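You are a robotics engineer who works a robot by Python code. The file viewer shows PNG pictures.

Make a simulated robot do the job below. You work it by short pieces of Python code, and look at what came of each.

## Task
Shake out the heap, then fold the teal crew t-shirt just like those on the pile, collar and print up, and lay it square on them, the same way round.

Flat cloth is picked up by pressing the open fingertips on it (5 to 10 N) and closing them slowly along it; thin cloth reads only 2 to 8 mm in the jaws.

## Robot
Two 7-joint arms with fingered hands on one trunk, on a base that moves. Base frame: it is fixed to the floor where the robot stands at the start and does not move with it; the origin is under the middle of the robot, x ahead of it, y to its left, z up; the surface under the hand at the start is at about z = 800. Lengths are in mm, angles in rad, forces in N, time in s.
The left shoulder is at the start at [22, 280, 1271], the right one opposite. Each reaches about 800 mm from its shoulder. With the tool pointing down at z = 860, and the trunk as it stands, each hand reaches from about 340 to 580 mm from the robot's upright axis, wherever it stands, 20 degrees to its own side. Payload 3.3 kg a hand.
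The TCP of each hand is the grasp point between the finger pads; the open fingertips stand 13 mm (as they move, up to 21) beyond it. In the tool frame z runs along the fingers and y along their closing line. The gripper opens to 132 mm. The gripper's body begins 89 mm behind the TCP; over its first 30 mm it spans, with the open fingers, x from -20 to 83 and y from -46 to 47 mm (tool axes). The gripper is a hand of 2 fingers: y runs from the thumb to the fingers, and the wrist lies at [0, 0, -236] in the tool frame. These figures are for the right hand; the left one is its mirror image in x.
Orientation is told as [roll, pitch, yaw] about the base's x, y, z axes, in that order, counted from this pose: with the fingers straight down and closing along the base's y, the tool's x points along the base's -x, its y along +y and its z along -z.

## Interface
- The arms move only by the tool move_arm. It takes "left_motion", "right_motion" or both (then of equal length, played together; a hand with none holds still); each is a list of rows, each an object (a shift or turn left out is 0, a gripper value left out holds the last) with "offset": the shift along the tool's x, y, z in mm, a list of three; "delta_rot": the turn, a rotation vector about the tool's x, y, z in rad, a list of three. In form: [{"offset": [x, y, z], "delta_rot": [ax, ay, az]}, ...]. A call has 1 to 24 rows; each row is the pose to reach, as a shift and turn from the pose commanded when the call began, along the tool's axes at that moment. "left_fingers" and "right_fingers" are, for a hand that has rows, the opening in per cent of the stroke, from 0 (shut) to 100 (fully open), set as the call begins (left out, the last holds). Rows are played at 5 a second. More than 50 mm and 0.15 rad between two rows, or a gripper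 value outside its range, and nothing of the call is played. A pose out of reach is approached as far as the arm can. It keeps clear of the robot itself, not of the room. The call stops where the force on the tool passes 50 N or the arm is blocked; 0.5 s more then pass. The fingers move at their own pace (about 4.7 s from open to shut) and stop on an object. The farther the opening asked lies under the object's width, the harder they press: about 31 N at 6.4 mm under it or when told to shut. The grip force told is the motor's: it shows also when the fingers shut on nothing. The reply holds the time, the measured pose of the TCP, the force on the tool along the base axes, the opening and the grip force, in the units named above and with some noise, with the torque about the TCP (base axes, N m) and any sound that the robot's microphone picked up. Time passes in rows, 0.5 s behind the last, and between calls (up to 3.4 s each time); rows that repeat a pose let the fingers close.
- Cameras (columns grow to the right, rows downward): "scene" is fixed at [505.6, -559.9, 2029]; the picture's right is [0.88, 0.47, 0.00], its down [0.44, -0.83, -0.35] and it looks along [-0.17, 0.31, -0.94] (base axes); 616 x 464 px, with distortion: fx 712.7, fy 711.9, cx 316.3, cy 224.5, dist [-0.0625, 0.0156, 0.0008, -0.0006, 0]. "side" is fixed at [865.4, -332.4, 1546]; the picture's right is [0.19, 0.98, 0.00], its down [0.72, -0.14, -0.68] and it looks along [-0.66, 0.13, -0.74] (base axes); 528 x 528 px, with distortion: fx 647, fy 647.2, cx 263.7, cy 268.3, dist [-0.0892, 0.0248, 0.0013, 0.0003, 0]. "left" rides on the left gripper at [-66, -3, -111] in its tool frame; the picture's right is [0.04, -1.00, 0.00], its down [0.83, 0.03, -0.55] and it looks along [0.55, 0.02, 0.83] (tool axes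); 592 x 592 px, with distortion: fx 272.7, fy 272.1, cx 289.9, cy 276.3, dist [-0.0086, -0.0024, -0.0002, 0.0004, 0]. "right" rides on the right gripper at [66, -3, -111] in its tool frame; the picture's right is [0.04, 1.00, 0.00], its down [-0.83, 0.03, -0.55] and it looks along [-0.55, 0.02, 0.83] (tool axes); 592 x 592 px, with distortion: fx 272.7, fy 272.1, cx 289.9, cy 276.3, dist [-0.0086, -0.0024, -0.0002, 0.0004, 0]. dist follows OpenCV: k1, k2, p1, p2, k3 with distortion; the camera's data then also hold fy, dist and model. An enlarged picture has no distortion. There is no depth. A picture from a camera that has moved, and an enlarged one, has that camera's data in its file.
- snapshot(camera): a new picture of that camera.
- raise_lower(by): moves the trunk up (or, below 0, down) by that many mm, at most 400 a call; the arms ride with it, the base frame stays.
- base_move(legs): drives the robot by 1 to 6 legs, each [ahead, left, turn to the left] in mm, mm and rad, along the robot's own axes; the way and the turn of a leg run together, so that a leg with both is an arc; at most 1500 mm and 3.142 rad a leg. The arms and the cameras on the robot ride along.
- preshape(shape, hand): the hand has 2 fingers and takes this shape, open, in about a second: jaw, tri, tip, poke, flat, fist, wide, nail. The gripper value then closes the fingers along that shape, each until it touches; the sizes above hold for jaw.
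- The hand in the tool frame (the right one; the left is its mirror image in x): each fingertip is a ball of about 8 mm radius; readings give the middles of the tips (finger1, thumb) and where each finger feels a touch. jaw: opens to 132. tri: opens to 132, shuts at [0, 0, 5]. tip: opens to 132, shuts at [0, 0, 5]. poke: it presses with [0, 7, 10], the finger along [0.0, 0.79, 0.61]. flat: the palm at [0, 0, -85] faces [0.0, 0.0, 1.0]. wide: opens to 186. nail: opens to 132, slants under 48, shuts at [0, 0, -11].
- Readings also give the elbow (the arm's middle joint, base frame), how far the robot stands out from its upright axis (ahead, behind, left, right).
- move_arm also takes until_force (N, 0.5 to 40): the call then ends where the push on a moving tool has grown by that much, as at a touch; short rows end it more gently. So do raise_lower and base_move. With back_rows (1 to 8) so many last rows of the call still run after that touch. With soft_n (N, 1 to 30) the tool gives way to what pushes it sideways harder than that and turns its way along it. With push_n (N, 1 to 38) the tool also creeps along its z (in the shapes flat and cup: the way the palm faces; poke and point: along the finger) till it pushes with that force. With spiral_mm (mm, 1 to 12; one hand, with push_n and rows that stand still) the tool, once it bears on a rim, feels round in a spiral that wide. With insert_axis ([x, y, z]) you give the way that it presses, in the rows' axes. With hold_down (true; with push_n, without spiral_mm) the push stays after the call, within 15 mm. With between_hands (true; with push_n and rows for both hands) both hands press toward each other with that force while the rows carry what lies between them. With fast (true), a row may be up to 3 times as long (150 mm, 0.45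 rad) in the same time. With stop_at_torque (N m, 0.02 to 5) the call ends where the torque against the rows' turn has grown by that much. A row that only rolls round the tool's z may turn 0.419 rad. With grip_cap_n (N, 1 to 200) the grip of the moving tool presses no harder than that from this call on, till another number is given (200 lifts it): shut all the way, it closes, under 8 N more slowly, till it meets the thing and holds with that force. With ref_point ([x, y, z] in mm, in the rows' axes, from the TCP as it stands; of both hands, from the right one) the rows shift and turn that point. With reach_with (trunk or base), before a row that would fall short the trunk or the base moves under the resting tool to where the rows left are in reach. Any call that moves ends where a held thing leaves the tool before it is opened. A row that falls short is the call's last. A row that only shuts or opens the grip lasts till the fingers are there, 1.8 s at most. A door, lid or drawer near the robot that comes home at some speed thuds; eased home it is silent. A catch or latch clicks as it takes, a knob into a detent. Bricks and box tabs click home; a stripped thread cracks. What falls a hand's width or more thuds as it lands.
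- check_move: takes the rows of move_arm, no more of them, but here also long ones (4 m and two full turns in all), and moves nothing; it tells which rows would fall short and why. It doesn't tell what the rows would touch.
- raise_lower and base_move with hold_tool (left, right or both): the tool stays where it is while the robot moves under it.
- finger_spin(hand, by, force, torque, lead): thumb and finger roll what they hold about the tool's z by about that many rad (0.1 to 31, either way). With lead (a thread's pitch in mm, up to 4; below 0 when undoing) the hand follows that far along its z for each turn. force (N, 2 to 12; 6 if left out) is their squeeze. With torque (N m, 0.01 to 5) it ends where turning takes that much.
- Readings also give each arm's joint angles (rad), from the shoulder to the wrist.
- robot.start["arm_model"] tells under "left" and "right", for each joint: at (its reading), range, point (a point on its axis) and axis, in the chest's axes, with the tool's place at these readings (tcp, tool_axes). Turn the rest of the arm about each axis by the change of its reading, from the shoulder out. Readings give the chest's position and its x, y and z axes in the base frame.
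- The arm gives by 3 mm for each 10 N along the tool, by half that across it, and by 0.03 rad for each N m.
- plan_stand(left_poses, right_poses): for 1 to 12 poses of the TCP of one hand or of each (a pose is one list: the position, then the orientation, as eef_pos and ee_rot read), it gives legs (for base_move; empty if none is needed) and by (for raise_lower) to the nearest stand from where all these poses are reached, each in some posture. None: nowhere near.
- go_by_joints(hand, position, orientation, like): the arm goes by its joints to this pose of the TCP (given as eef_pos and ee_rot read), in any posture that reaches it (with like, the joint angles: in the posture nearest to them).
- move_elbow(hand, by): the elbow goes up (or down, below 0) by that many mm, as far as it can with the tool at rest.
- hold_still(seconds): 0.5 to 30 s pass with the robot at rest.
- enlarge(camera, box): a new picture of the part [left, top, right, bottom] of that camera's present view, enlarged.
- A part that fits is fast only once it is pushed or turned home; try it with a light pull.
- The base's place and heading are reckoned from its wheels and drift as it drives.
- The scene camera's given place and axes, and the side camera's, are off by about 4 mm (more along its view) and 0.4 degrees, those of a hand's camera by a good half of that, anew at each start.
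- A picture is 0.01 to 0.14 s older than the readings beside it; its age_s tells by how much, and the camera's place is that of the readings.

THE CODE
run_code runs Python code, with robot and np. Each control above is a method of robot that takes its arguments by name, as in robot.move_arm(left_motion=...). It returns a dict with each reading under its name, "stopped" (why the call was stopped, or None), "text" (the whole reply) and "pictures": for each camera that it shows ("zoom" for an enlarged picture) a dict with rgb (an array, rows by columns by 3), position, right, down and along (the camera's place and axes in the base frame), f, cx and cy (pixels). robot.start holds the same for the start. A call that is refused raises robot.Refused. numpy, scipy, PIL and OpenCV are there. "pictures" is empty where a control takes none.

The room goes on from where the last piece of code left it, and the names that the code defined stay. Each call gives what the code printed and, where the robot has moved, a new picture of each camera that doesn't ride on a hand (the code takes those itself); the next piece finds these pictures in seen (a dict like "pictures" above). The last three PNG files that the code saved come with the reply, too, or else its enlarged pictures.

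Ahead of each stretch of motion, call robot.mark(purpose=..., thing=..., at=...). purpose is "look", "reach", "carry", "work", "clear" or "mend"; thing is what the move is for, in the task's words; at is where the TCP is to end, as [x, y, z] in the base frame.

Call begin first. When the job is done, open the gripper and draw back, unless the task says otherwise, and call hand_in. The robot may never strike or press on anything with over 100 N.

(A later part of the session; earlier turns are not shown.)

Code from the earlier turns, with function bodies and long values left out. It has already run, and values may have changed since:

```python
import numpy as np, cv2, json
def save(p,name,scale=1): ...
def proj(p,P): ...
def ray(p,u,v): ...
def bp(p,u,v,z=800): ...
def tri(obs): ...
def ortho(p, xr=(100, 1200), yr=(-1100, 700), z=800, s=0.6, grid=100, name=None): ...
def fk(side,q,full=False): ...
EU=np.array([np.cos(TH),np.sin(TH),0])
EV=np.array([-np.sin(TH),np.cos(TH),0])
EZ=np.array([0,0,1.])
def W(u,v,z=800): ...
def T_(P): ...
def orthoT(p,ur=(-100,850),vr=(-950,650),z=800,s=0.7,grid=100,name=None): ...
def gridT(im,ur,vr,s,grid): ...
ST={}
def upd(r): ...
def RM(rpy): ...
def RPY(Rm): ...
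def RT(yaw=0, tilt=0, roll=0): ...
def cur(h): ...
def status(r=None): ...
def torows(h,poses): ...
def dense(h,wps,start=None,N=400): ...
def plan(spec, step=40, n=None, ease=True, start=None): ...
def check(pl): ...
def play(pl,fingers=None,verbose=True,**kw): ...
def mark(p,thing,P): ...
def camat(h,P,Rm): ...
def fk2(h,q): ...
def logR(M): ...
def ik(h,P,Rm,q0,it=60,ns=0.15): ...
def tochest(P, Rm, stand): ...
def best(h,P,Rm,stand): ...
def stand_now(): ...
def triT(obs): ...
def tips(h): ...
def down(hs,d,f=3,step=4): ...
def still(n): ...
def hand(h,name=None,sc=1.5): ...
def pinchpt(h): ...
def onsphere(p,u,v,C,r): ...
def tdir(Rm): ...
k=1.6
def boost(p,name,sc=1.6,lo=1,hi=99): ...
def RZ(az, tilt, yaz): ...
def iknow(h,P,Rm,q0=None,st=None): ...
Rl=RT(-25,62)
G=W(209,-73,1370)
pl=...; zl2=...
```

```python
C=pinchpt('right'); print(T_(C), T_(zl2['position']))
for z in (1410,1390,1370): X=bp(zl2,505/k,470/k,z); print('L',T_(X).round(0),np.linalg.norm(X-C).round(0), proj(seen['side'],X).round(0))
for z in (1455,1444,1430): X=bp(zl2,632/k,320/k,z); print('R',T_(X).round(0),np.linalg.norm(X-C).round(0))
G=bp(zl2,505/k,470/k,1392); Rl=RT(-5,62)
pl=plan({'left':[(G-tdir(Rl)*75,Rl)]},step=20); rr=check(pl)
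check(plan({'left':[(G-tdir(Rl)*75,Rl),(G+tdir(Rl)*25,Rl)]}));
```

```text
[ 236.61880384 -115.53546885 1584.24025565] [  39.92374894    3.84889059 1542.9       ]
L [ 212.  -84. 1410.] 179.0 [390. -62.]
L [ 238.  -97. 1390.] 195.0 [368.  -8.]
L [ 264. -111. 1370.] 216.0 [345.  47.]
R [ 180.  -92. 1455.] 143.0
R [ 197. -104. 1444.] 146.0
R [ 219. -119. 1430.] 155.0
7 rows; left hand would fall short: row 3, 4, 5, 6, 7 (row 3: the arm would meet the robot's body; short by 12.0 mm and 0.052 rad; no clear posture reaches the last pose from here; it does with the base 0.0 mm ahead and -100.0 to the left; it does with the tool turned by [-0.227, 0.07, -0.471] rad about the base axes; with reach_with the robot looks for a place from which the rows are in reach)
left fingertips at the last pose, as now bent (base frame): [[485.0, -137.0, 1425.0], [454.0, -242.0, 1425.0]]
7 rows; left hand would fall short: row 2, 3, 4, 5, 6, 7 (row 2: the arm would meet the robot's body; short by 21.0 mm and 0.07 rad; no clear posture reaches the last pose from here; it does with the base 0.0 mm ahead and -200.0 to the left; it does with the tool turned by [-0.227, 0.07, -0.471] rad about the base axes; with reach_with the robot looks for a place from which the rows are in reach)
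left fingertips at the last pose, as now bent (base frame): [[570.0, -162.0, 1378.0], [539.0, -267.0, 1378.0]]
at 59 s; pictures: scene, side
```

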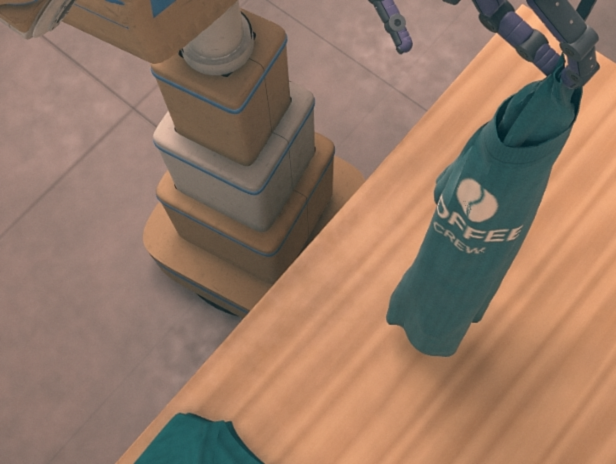

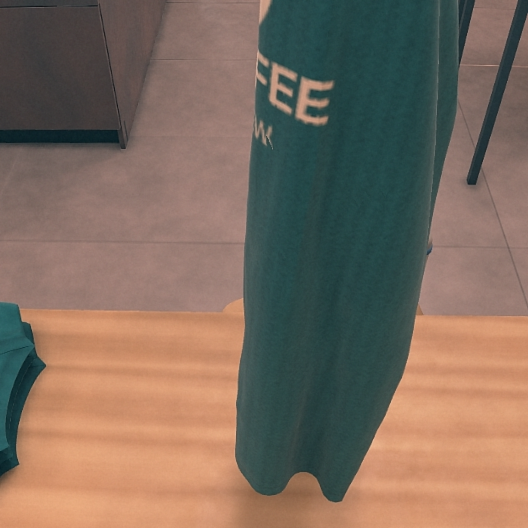

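```python
G=bp(zl2,505/k,470/k,1420); print(T_(G))
for yaw,tilt in((-10,55),(-14,60),(-18,62),(-22,62)):
    Rl=RT(yaw,tilt); print(yaw,tilt)
    rr=check(plan({'left':[(G-tdir(Rl)*60,Rl),(G+tdir(Rl)*35,Rl)]}))
```

```text
[ 199.45552912  -77.45036355 1420.        ]
-10 55
6 rows; left hand would fall short: row 2, 3, 4, 5, 6 (row 2: the arm would meet the robot's body; short by 10.0 mm and 0.035 rad; no clear posture reaches the last pose from here; it does with the base 0.0 mm ahead and -100.0 to the left; it does with the tool turned by [-0.279, 0.105, -0.436] rad about the base axes; with reach_with the robot looks for a place from which the rows are in reach)
left fingertips at the last pose, as now bent (base frame): [[547.0, -143.0, 1397.0], [507.0, -244.0, 1397.0]]
-14 60
6 rows; left hand would fall short: row 2, 3, 4, 5, 6 (row 2: the arm would meet the robot's body; short by 14.0 mm and 0.035 rad; no clear posture reaches the last pose from here; it does with the base -71.0 mm ahead and -71.0 to the left; it does with the tool turned by [-0.122, 0.052, -0.227] rad about the base axes; with reach_with the robot looks for a place from which the rows are in reach)
left fingertips at the last pose, as now bent (base frame): [[551.0, -147.0, 1400.0], [505.0, -246.0, 1400.0]]
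-18 62
5 rows; left hand would fall short: row 2, 3, 4, 5 (row 2: the arm would meet the robot's body; short by 14.0 mm and 0.035 rad; no clear posture reaches the last pose from here; it does with the base -71.0 mm ahead and -71.0 to the left; it does with the tool turned by [-0.105, 0.052, -0.227] rad about the base axes; with reach_with the robot looks for a place from which the rows are in reach)
left fingertips at the last pose, as now bent (base frame): [[554.0, -151.0, 1402.0], [501.0, -246.0, 1402.0]]
-22 62
5 rows; left hand would fall short: row 4, 5 (row 4: the arm would meet the robot's body; short by 31.0 mm and 0.0 rad; no clear posture reaches the last pose from here; it does with the base -71.0 mm ahead and -71.0 to the left; it does with the tool turned by [-0.105, 0.07, -0.227] rad about the base axes; with reach_with the robot looks for a place from which the rows are in reach)
left fingertips at the last pose, as now bent (base frame): [[556.0, -156.0, 1402.0], [496.0, -246.0, 1402.0]]
at 59 s; pictures: scene, side
```

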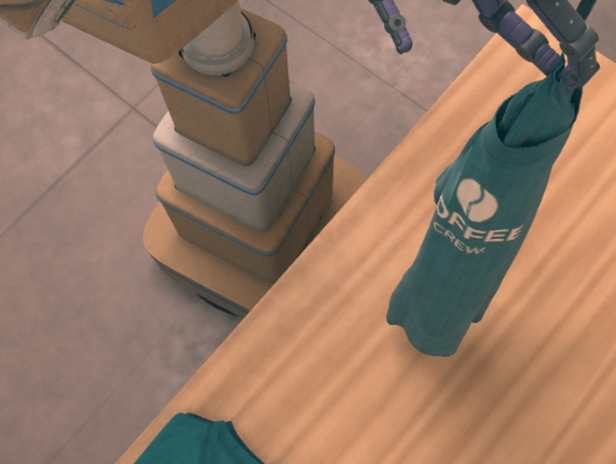

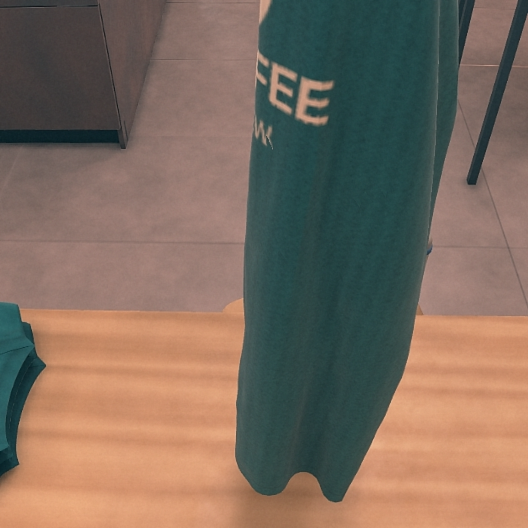

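```python
Pr,Rr=cur('right')
for sh,yaw,tilt in((70,-8,62),(85,-5,62),(100,0,62),(85,-10,70)):
    Rl=RT(yaw,tilt); G2=G+EV*sh; print(sh,yaw,tilt)
    rr=check(plan({'right':[(Pr+EV*sh,Rr)]*2,'left':[(G2-tdir(Rl)*70,Rl),(G2+tdir(Rl)*35,Rl)]}))
```

```text
70 -8 62
7 rows; left hand would fall short: row 7 (row 7: the arm would meet the robot's body; short by 12.0 mm and 0.0 rad; another posture of the arm reaches the last pose; with reach_with the robot looks for a place from which the rows are in reach)
left fingertips at the last pose, as now bent (base frame): [[562.0, -73.0, 1402.0], [526.0, -176.0, 1402.0]]
right fingertips at the last pose, as now bent (base frame): [[547.0, -160.0, 1587.0], [532.0, -154.0, 1581.0]]
85 -5 62
7 rows; left hand would fall short: row 5, 6, 7 (row 5: the arm would meet the robot's body; short by 31.0 mm and 0.017 rad; no clear posture reaches the last pose from here; it does with the base 100.0 mm ahead and 0.0 to the left; it does with the tool turned by [-0.122, 0.035, -0.227] rad about the base axes; with reach_with the robot looks for a place from which the rows are in reach)
left fingertips at the last pose, as now bent (base frame): [[563.0, -56.0, 1401.0], [532.0, -161.0, 1402.0]]
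right fingertips at the last pose, as now bent (base frame): [[550.0, -146.0, 1587.0], [535.0, -139.0, 1581.0]]
100 0 62
8 rows; left hand would fall short: row 5, 6, 7, 8 (row 5: the arm would meet the robot's body; short by 17.0 mm and 0.052 rad; no clear posture reaches the last pose from here; it does with the base 100.0 mm ahead and 0.0 to the left; it does with the tool turned by [-0.122, 0.017, -0.227] rad about the base axes; with reach_with the robot looks for a place from which the rows are in reach)
left fingertips at the last pose, as now bent (base frame): [[562.0, -37.0, 1401.0], [541.0, -144.0, 1402.0]]
right fingertips at the last pose, as now bent (base frame): [[553.0, -131.0, 1587.0], [538.0, -124.0, 1581.0]]
85 -10 70
7 rows; every row is in reach
left fingertips at the last pose, as now bent (base frame): [[569.0, -61.0, 1407.0], [529.0, -163.0, 1407.0]]
right fingertips at the last pose, as now bent (base frame): [[550.0, -146.0, 1587.0], [535.0, -139.0, 1581.0]]
at 59 s; pictures: scene, side
```

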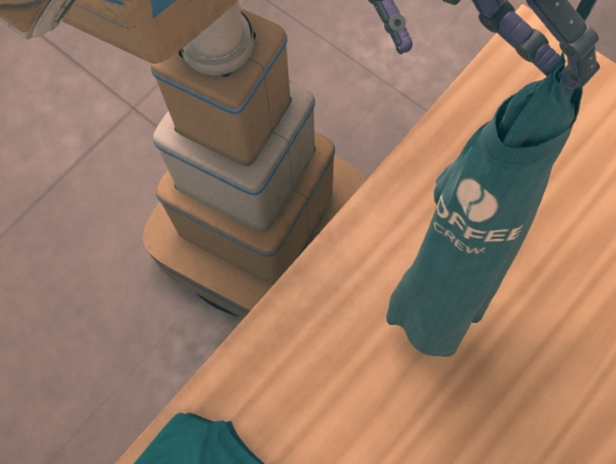

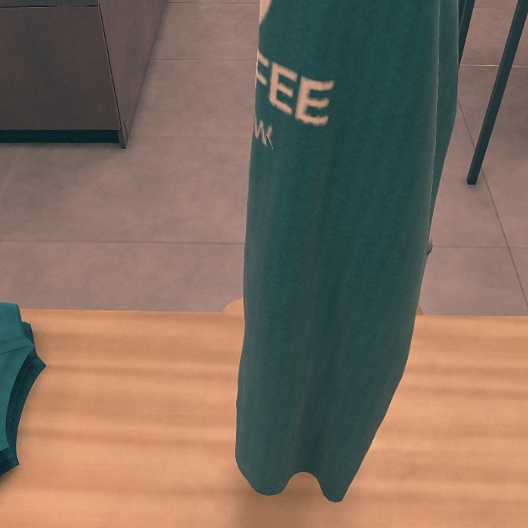

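```python
C0=pinchpt('right')
Rl=RT(-10,72); G2=G+EV*85
pl=plan({'right':[(Pr+EV*85,Rr)],'left':[(G2-tdir(Rl)*70,Rl)]},step=12)
r=play(pl,fingers={'left':45}); upd(robot.hold_still(seconds=1.5))
pl3=hand('left','l.png')
zl3=robot.enlarge(camera='left',box=[130,0,470,340])['pictures']['zoom']; save(zl3,'b.png',1.6)
print(ST['left_fingertips'],T_(pinchpt('right')))
```

```text
left uvz [ 133.8   19.  1441.9] rpyT [  0.  -71.7  -9.7] F [-0.8, 0.0, 0.0] gap 59.2 gf 0.0 q [2.365, -0.222, -1.798, 1.918, -1.257, -0.625, -1.248]
right uvz [ 222.  -27. 1578.] rpyT [ 33.   15.7 -95.1] F [0.0, 0.2, -1.2] gap 9.0 gf 30.9 q [2.578, -0.063, -2.136, 0.817, -1.349, 0.71, 2.829]
t 61.9 stopped None base [2.6, 3.5, -0.003] chest [4.8, -1.0, 1467.3]
[[0.3, 37.3, 4.9], [0.2, -38.2, 5.1]] [ 236.2135642   -29.95126598 1583.64025565]
at 63 s; pictures: scene, side, l.png, b.png
```

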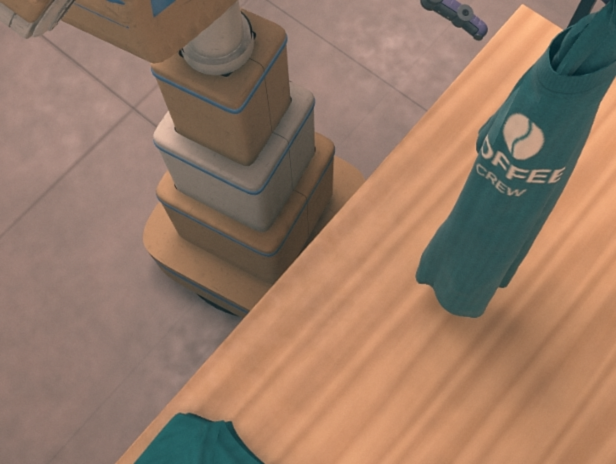

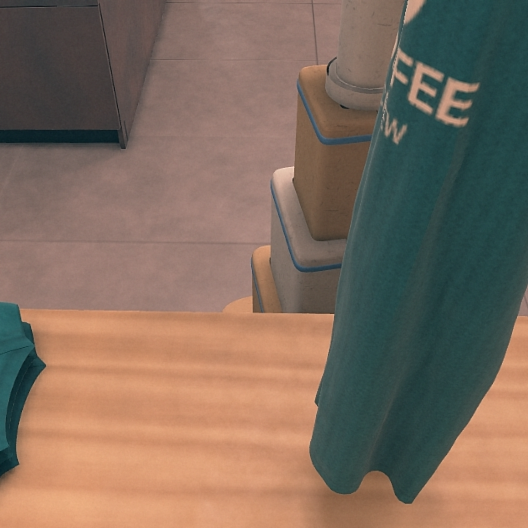

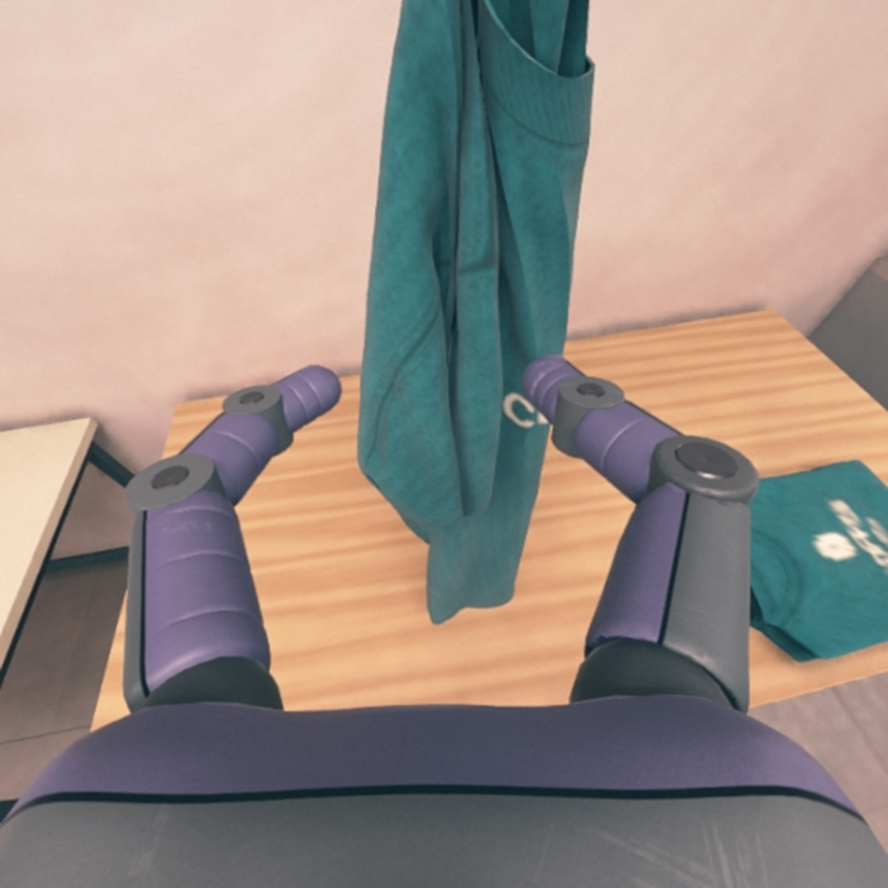

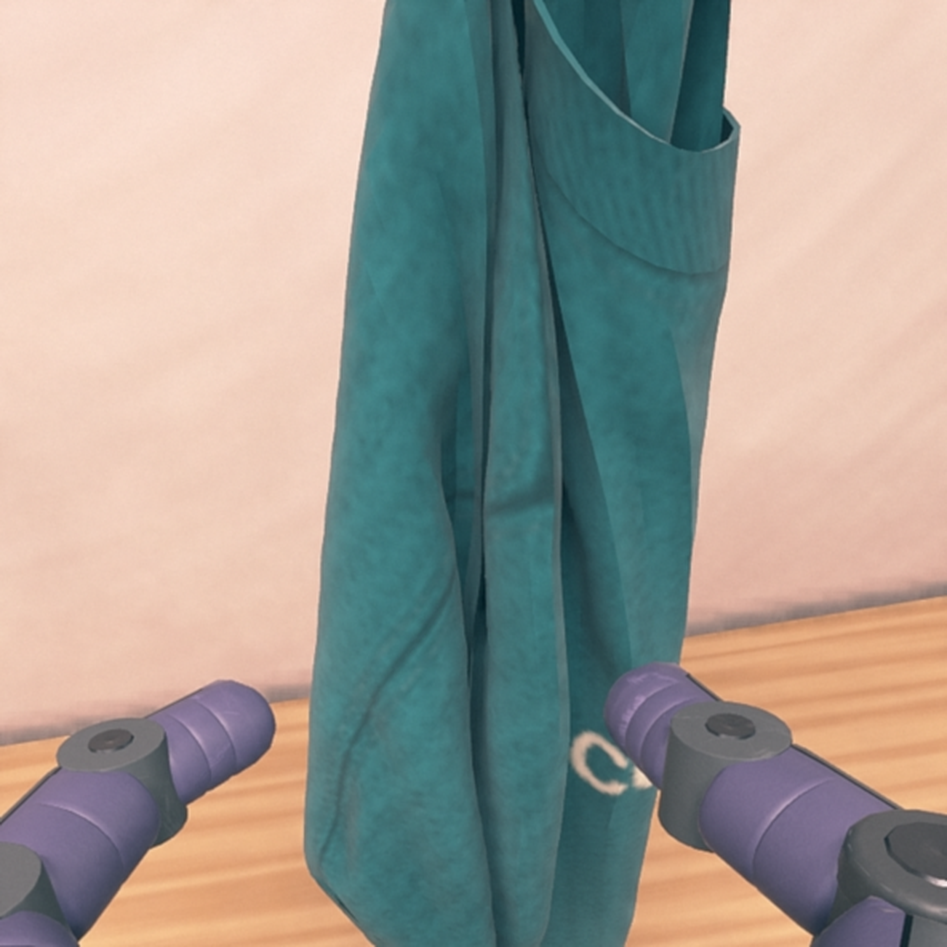

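```python
C=pinchpt('right'); zs=dict(zl2); zs['position']=zl2['position']+(C-C0)
for nm,a,b in [('R tip',(631,320),(555,500)),('R fold',(535,358),(487,512)),('inner',(527,352),(475,497)),('inner2',(490,350),(447,498)),('L fold',(505,470),(457,555)),('L mid',(400,700),(372,705)),('L pit',(368,880),(322,872)),('C',(662,665),(602,765))]:
    X,res=tri([(zs,a[0]/k,a[1]/k),(zl3,b[0]/k,b[1]/k)]); P,Rm=cur('left')
    print(nm,T_(X).round(0),np.round(res,1),'r',np.linalg.norm(X-C).round(0),'tool',(Rm.T@(X-P)).round(0))
zl4=robot.enlarge(camera='left',box=[245,110,355,280])['pictures']['zoom']; boost(zl4,'b.png'); save(zl4,'a.png',1.6)
```

```text
R tip [ 195.  -17. 1444.] [0.2 0.2] r 146.0 tool [-23. -25.  62.]
R fold [ 211.   -5. 1433.] [0.1 0.1] r 155.0 tool [-17. -11.  78.]
inner [ 209.   -2. 1437.] [1.1 1.1] r 151.0 tool [-20.  -8.  75.]
inner2 [ 213.    5. 1437.] [0.3 0.3] r 153.0 tool [-20.  -1.  78.]
L fold [ 211.    3. 1416.] [4.6 4.6] r 173.0 tool [-0. -3. 83.]
L mid [ 222.   32. 1350.] [7. 7.] r 242.0 tool [ 61.  28. 109.]
L pit [ 197.   60. 1299.] [2.3 2.3] r 301.0 tool [118.  51.  97.]
C [ 193.  -40. 1346.] [0.3 0.3] r 242.0 tool [ 70. -48.  95.]
at 63 s; pictures: b.png, a.png
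```

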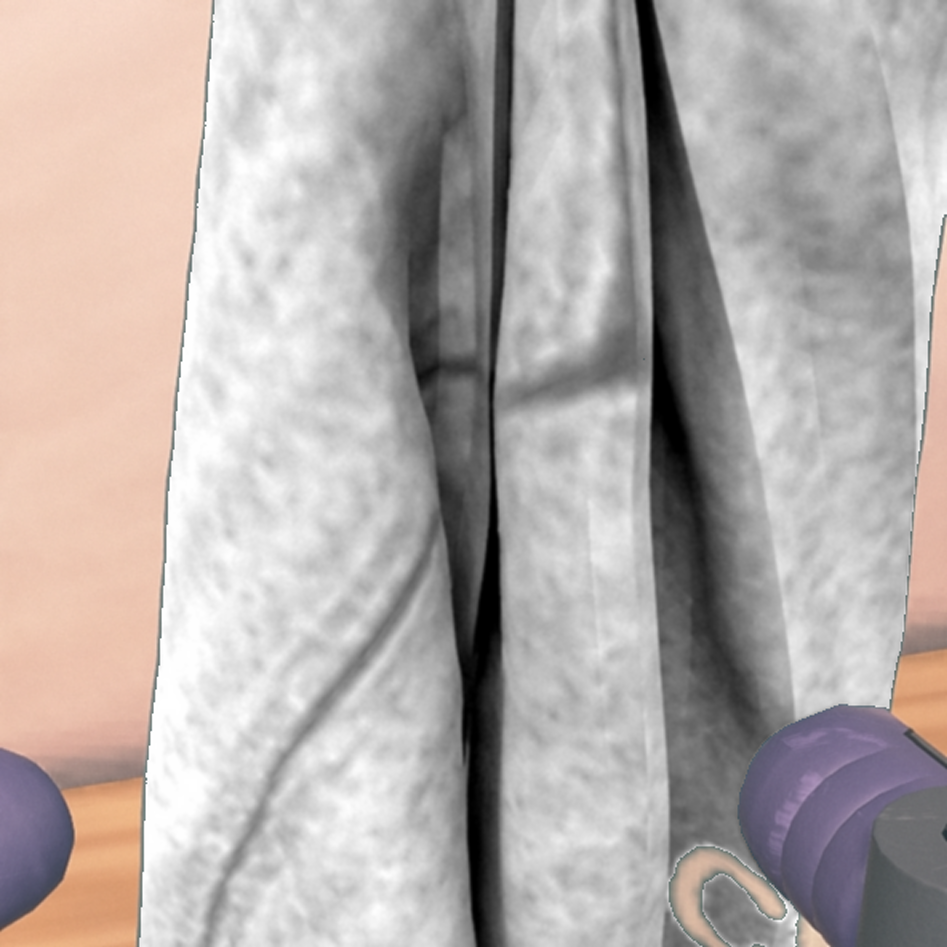

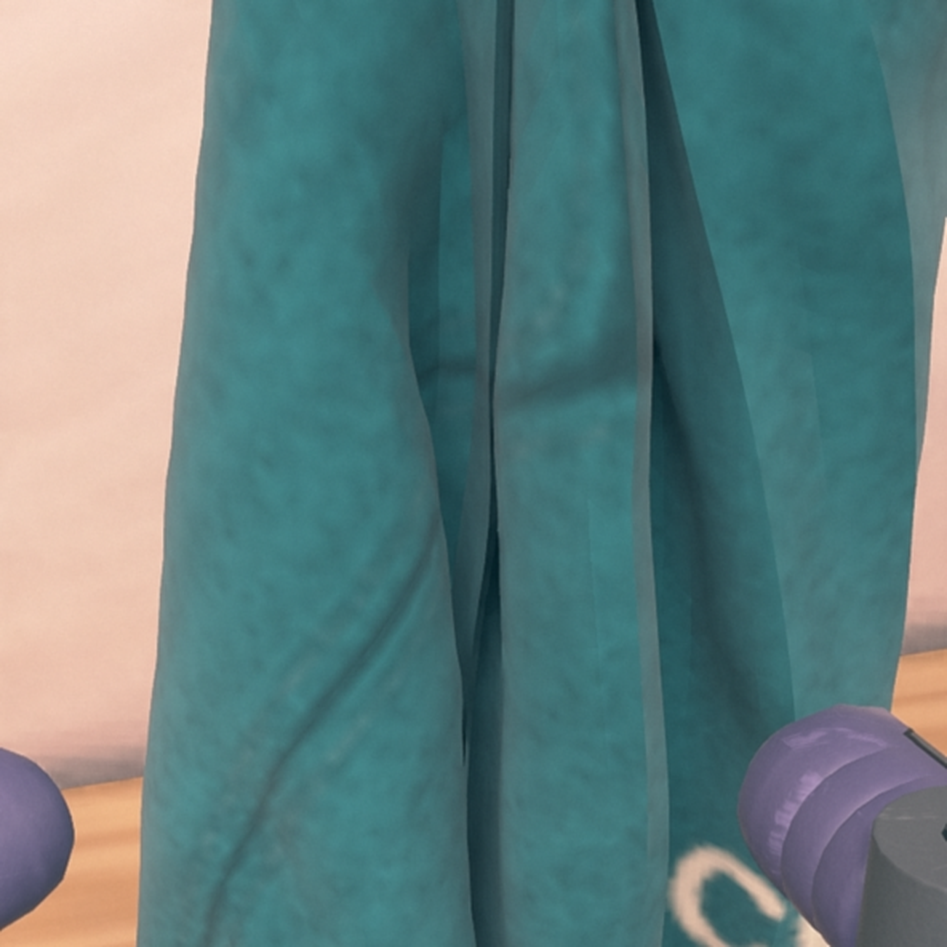

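```python
P,Rm=cur('left'); tgt=P+Rm@np.array([-12,8,88.])
mark('reach','left shoulder of the hanging teal t-shirt',tgt)
pl=plan({'left':[(P+Rm@np.array([-10,8,45.]),Rm),(tgt,Rm)]},step=11); check(pl)
r=play(pl,fingers={'left':23}); print(ST['left_fingertips'])
zl5=robot.enlarge(camera='left',box=[170,110,420,360])['pictures']['zoom']; save(zl5,'a.png',1.6)
```

```text
10 rows; every row is in reach
left fingertips at the last pose, as now bent (base frame): [[554.0, -65.0, 1425.0], [527.0, -135.0, 1425.0]]
left uvz [ 220.9   12.  1425.9] rpyT [  0.3 -72.2 -10.1] F [-1.1, 0.4, 0.5] gap 31.4 gf 0.1 q [2.203, -0.225, -1.95, 1.566, -0.915, -0.644, -1.676]
right uvz [ 222.2  -26.8 1577.9] rpyT [ 32.9  15.7 -95.1] F [0.3, 0.1, -1.1] gap 9.0 gf 30.5 q [2.58, -0.063, -2.136, 0.82, -1.351, 0.71, 2.829]
t 65.9 stopped None base [2.6, 3.5, -0.003] chest [5.6, -0.9, 1467.3]
[[-0.1, 23.0, 5.2], [-0.1, -24.6, 3.9]]
at 66 s; pictures: scene, side, a.png
```

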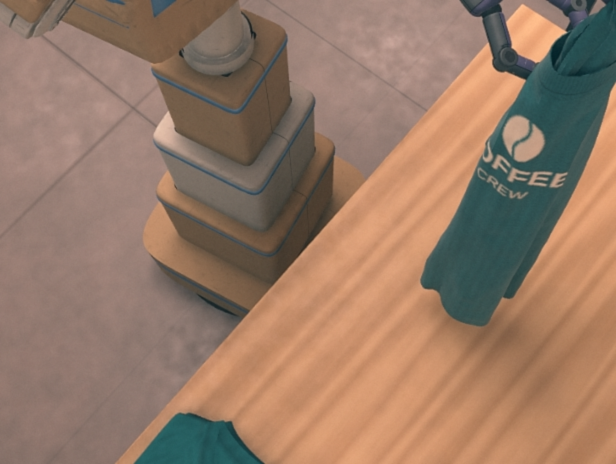

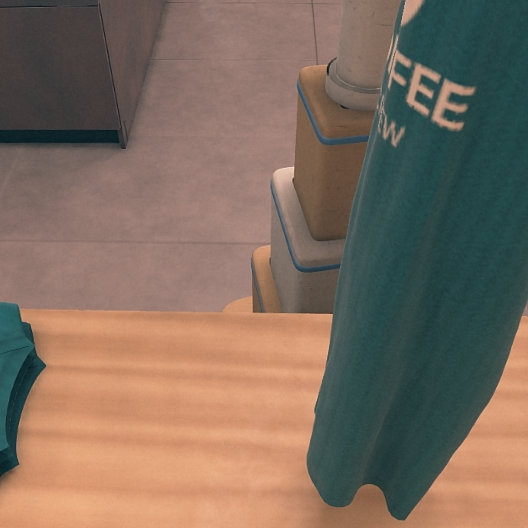

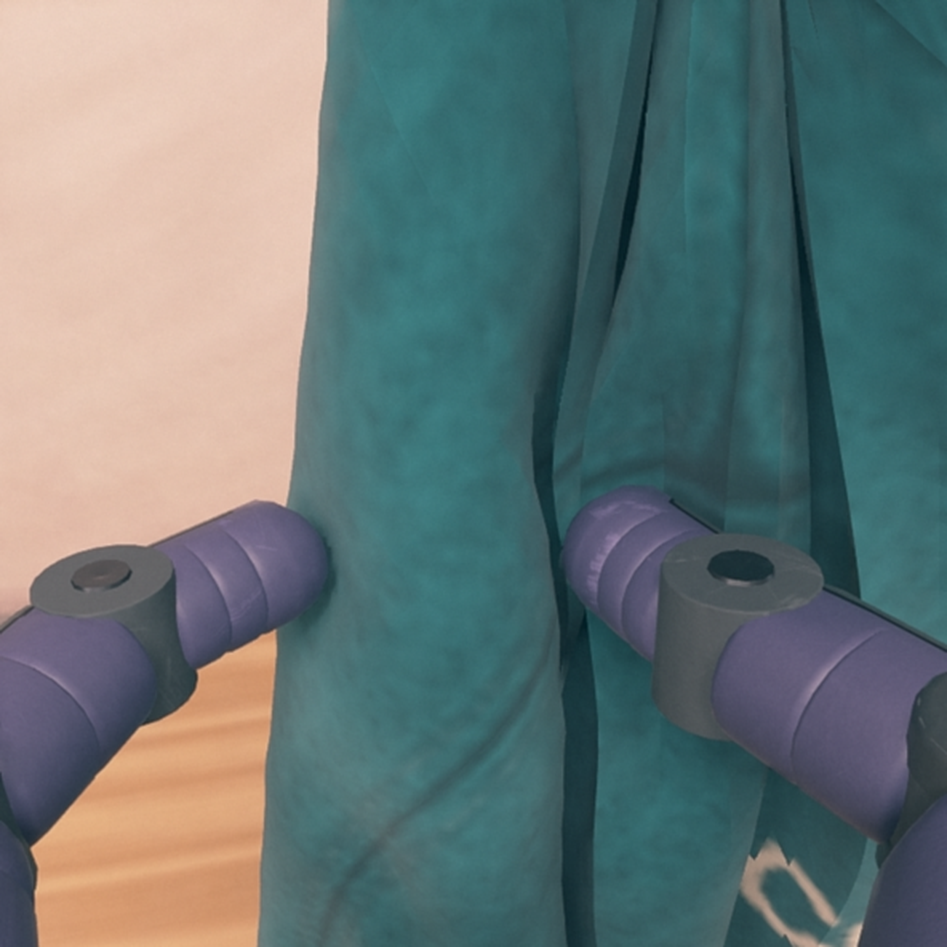

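```python
P,Rm=cur('left')
pl={'left':[(P+Rm@np.array(o,float),Rm) for o in ([0,3,0],[0,7,2],[0,11,6],[0,14,11],[0,16,16])]}; check(pl)
r=play(pl,fingers={'left':42}); print(ST['left_fingertips'])
zl6=robot.enlarge(camera='left',box=[170,110,420,360])['pictures']['zoom']; save(zl6,'a.png',1.6)
```

```text
5 rows; every row is in reach
left fingertips at the last pose, as now bent (base frame): [[569.0, -69.0, 1420.0], [551.0, -112.0, 1420.0]]
left uvz [ 239.1   25.6 1421.5] rpyT [  0.2 -72.3  -9.9] F [-0.9, 0.3, 0.0] gap 55.4 gf 0.1 q [2.176, -0.194, -1.997, 1.532, -0.824, -0.635, -1.754]
right uvz [ 222.5  -26.7 1577.8] rpyT [ 32.9  15.7 -95.1] F [0.1, 0.1, -1.4] gap 9.0 gf 31.1 q [2.58, -0.063, -2.136, 0.82, -1.351, 0.71, 2.829]
t 68.8 stopped None base [2.6, 3.5, -0.003] chest [5.8, -0.9, 1467.3]
[[-0.5, 34.8, 5.1], [-0.2, -36.9, 4.3]]
at 69 s; pictures: scene, side, a.png
```

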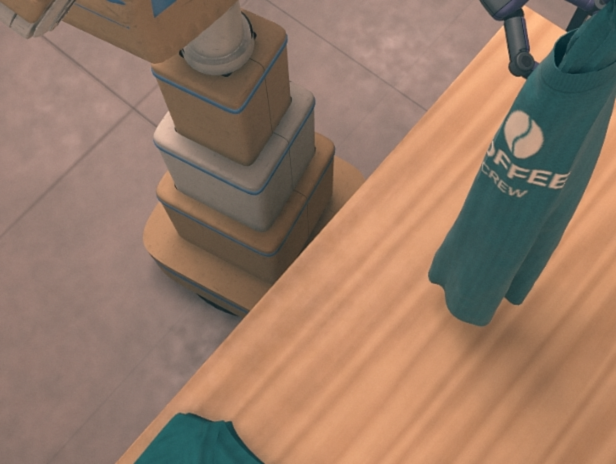

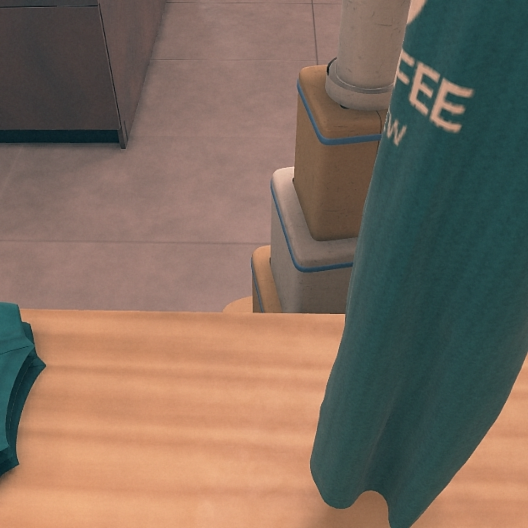

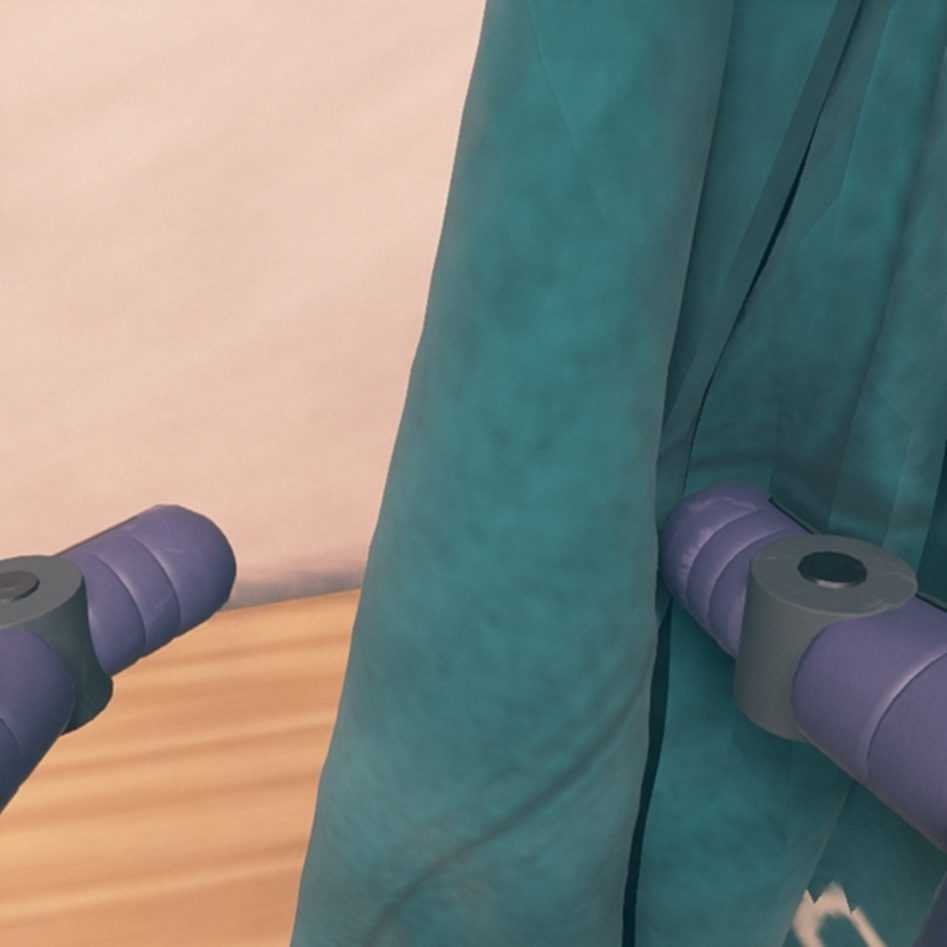

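```python
P,Rm=cur('left')
offs=[[0,-1,2],[0,-2,4],[0,-3,6],[0,-4,8],[0,-5,9],[0,-6,10]]+[[0,-6,10]]*6
r=play({'left':[(P+Rm@np.array(o,float),Rm) for o in offs]},fingers={'left':0}); print(ST['left_fingertips'],ST.get('left_touch'))
zl7=robot.enlarge(camera='left',box=[170,110,420,360])['pictures']['zoom']; save(zl7,'a.png',1.6)
```

```text
left uvz [ 247.3   18.2 1417.7] rpyT [  0.2 -72.3  -9.8] F [-1.1, 0.2, 0.3] gap 0.0 gf 30.9 q [2.155, -0.223, -2.009, 1.471, -0.799, -0.623, -1.782]
right uvz [ 222.3  -26.7 1577.9] rpyT [ 32.9  15.7 -95.1] F [0.1, 0.1, -1.6] gap 9.0 gf 31.1 q [2.58, -0.063, -2.136, 0.82, -1.351, 0.71, 2.829]
t 73.4 stopped None base [2.6, 3.5, -0.003] chest [5.6, -1.0, 1467.3]
[[0.7, 6.8, 6.7], [0.5, -9.7, 5.5]] None
at 74 s; pictures: scene, side, a.png
```

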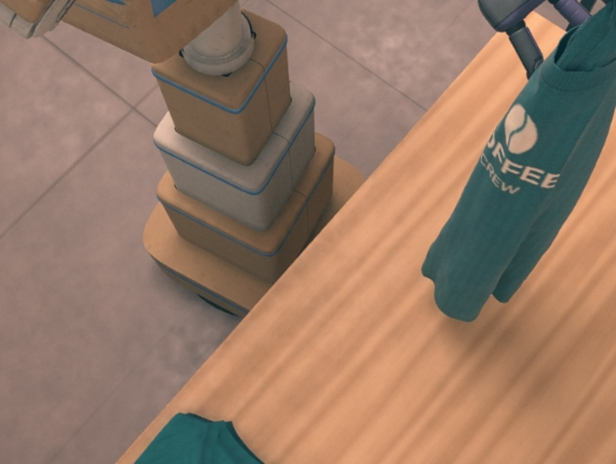

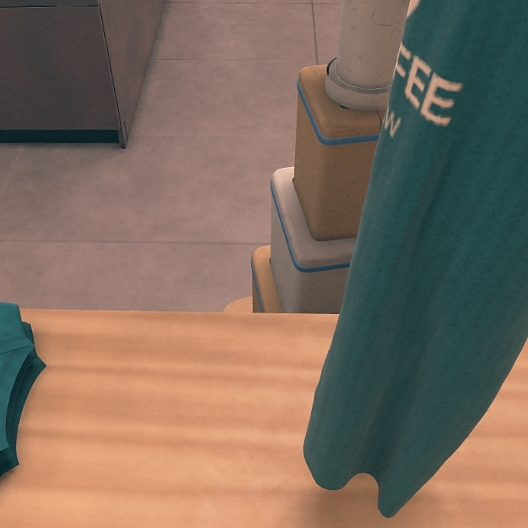

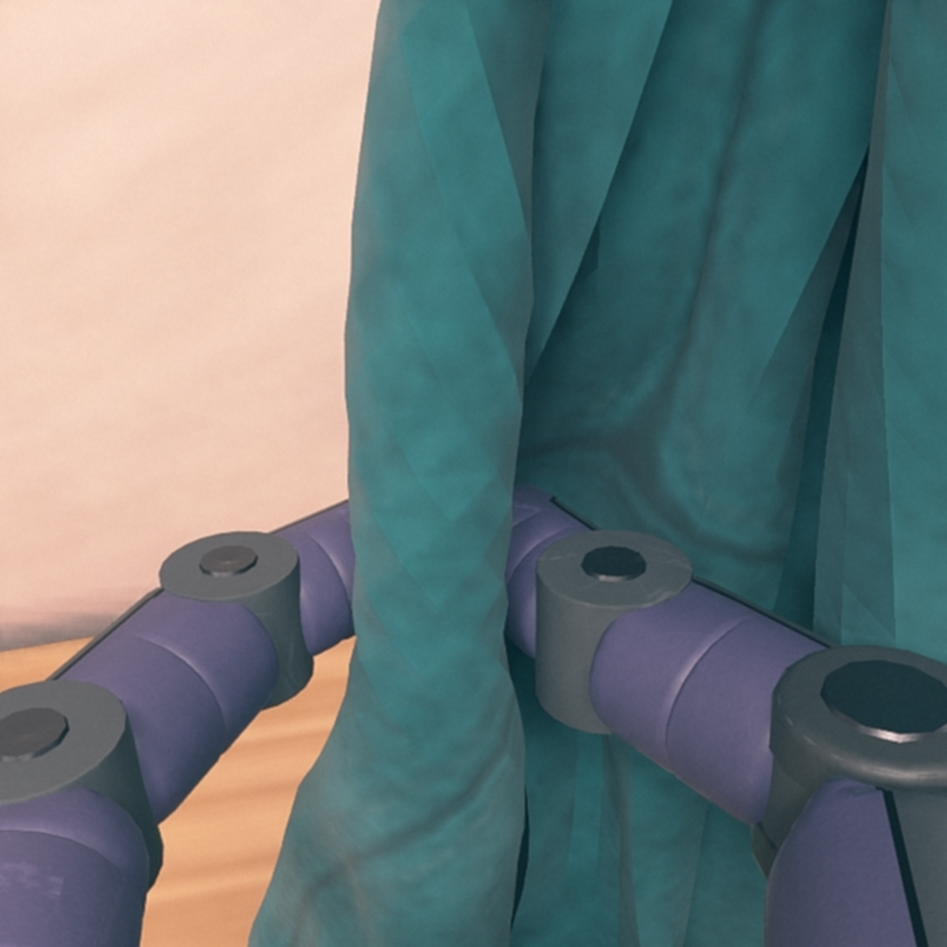

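```python
def pp(h,P,Rm): return P+Rm@np.mean(ST[h+'_fingertips'],0)
def gapsof(pl): return [int(np.linalg.norm(pp('left',*a)-pp('right',*b))) for a,b in zip(pl['left'],pl['right'])]
def track(h,poses,st=None,q=None,show=True):
    q=np.array(ST[h+'_joint angles']) if q is None else q; out=[]
    for P,Rm in poses:
        p,r_=tochest(P,Rm,st or stand_now()); q,e,m,el=ik(h,p,r_,q,it=24); out.append((e,m))
    out=np.array(out)
    if show: print(h,'maxerr %.1f minmargin %.2f'%(out[:,0].max(),out[:,1].min()),'qend',q.round(2))
    return q,out
spec={'left':[(W(240,50,1460),RZ(-22,68,70)),(W(235,50,1525),RZ(-35,60,25)),(W(230,20,1590),RZ(-42,48,-30))],
      'right':[(W(200,-70,1560),RZ(18,40,10)),(W(180,-110,1520),RZ(22,46,45)),(W(160,-90,1490),RZ(30,52,80))]}
pl=plan(spec,step=30); print(gapsof(pl)); track('left',pl['left']); track('right',pl['right']); check(pl);
```

```text
[171, 166, 164, 163, 161, 158, 157, 156, 156, 156, 156, 156, 156, 156, 156, 156, 156, 155, 153, 150, 147, 145, 144, 144, 145]
left maxerr 75.9 minmargin 0.00 qend [ 2.14 -0.35 -2.57  0.03  0.44  1.33 -3.  ]
right maxerr 0.0 minmargin 0.13 qend [ 2.54  0.72 -1.82  2.15 -1.13 -0.    2.15]
25 rows; left hand would fall short: row 21, 22, 23, 24 (row 21: joint 3, 7 at its end (1 is at the shoulder); short by 8.0 mm and 0.105 rad; no clear posture reaches the last pose from here; it does with the base 100.0 mm ahead and 0.0 to the left; it does with the tool turned by [-0.035, -0.209, 0.157] rad about the base axes; with reach_with the robot looks for a place from which the rows are in reach)
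left fingertips at the last pose, as now bent (base frame): [[554.0, -100.0, 1592.0], [545.0, -92.0, 1580.0]]
right fingertips at the last pose, as now bent (base frame): [[466.0, -167.0, 1503.0], [459.0, -180.0, 1494.0]]
at 74 s; pictures: scene, side
```

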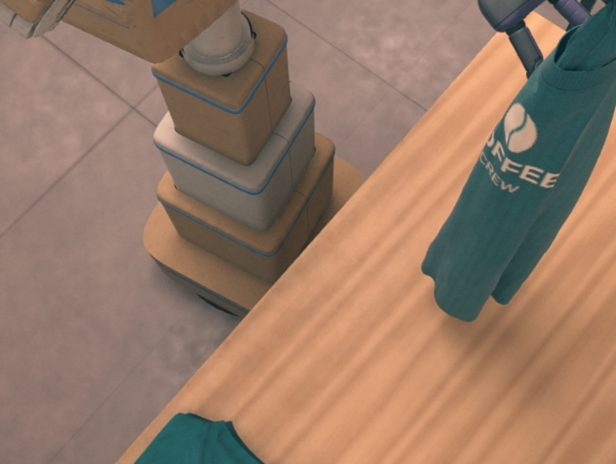

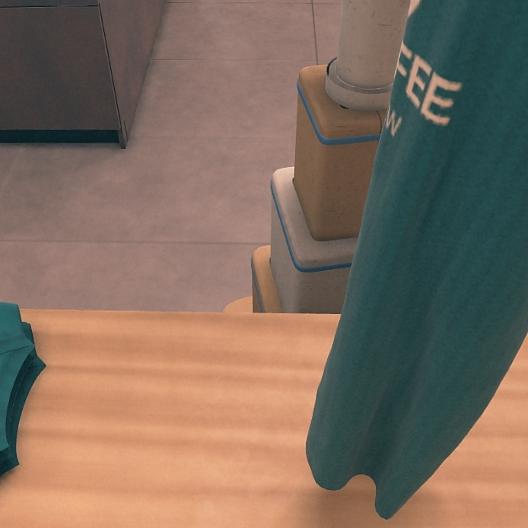

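```python
for yz,az,tl in((0,-30,45),(15,-30,50),(10,-20,50),(25,-35,55)):
    spec={'left':[(W(235,55,1460),RZ(-18,66,72)),(W(222,55,1525),RZ(-25,58,(72+yz)/2)),(W(205,30,1590),RZ(az,tl,yz))],
      'right':[(W(200,-70,1560),RZ(18,40,10)),(W(175,-108,1520),RZ(22,46,45)),(W(150,-95,1490),RZ(30,52,80))]}
    pl=plan(spec,step=30); print(yz,az,tl,max(gapsof(pl)[2:])); track('left',pl['left'])
spec['left'][1]=(W(222,55,1525),RZ(-22,58,42)); spec['left'][2]=(W(205,30,1590),RZ(-25,50,12))
pl=plan(spec,step=30); print(gapsof(pl)); check(pl);
```

```text
0 -30 45 167
left maxerr 0.0 minmargin 0.03 qend [ 2.59 -0.28 -2.53  0.82 -0.05  0.93 -2.91]
15 -30 50 167
left maxerr 0.0 minmargin 0.14 qend [ 2.63 -0.19 -2.39  1.01 -0.21  0.73 -2.86]
10 -20 50 167
left maxerr 0.0 minmargin 0.09 qend [ 2.69 -0.29 -2.43  1.01 -0.28  0.71 -2.91]
25 -35 55 168
left maxerr 0.0 minmargin 0.20 qend [ 2.59 -0.07 -2.27  1.15 -0.26  0.57 -2.81]
[172, 168, 167, 167, 164, 162, 160, 159, 159, 159, 159, 158, 158, 158, 156, 153, 150, 148, 149, 150]
20 rows; every row is in reach
left fingertips at the last pose, as now bent (base frame): [[535.0, -81.0, 1592.0], [522.0, -80.0, 1581.0]]
right fingertips at the last pose, as now bent (base frame): [[455.0, -170.0, 1503.0], [448.0, -183.0, 1494.0]]
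at 74 s; pictures: scene, side
```

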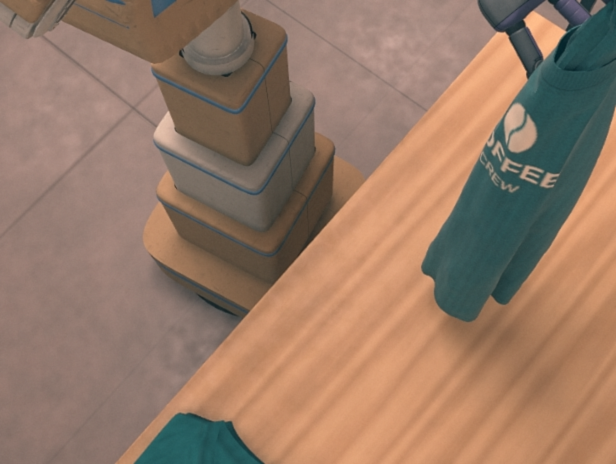

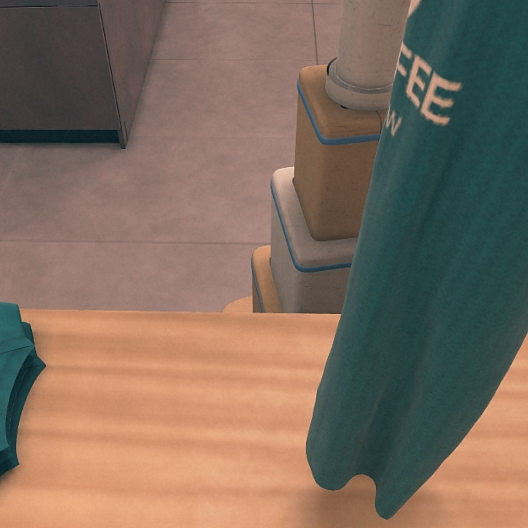

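```python
mark('work','open out the teal t-shirt by its left shoulder',W(205,30,1590))
r=play(pl)
pl4=hand('left','l.png'); pr4=hand('right','r.png')
zz=robot.enlarge(camera='scene',box=[330,0,616,380])['pictures']['zoom']; save(zz,'a.png',1.6)
```

```text
left uvz [ 206.1   30.1 1589.9] rpyT [ 46.6 -19.7 -97.8] F [-0.8, 0.1, -1.2] gap 0.0 gf 31.2 q [2.635, -0.204, -2.293, 1.007, -0.403, 0.702, -3.026]
right uvz [ 149.8  -94.5 1489.4] rpyT [ 46.1 -27.7 -36.1] F [0.2, 0.7, 0.3] gap 9.0 gf 31.2 q [2.674, 0.707, -1.936, 2.211, -1.047, 0.023, 2.218]
t 78.5 stopped None base [2.6, 3.5, -0.003] chest [4.8, -1.7, 1467.1]
at 80 s; pictures: scene, side, l.png, r.png, a.png
```

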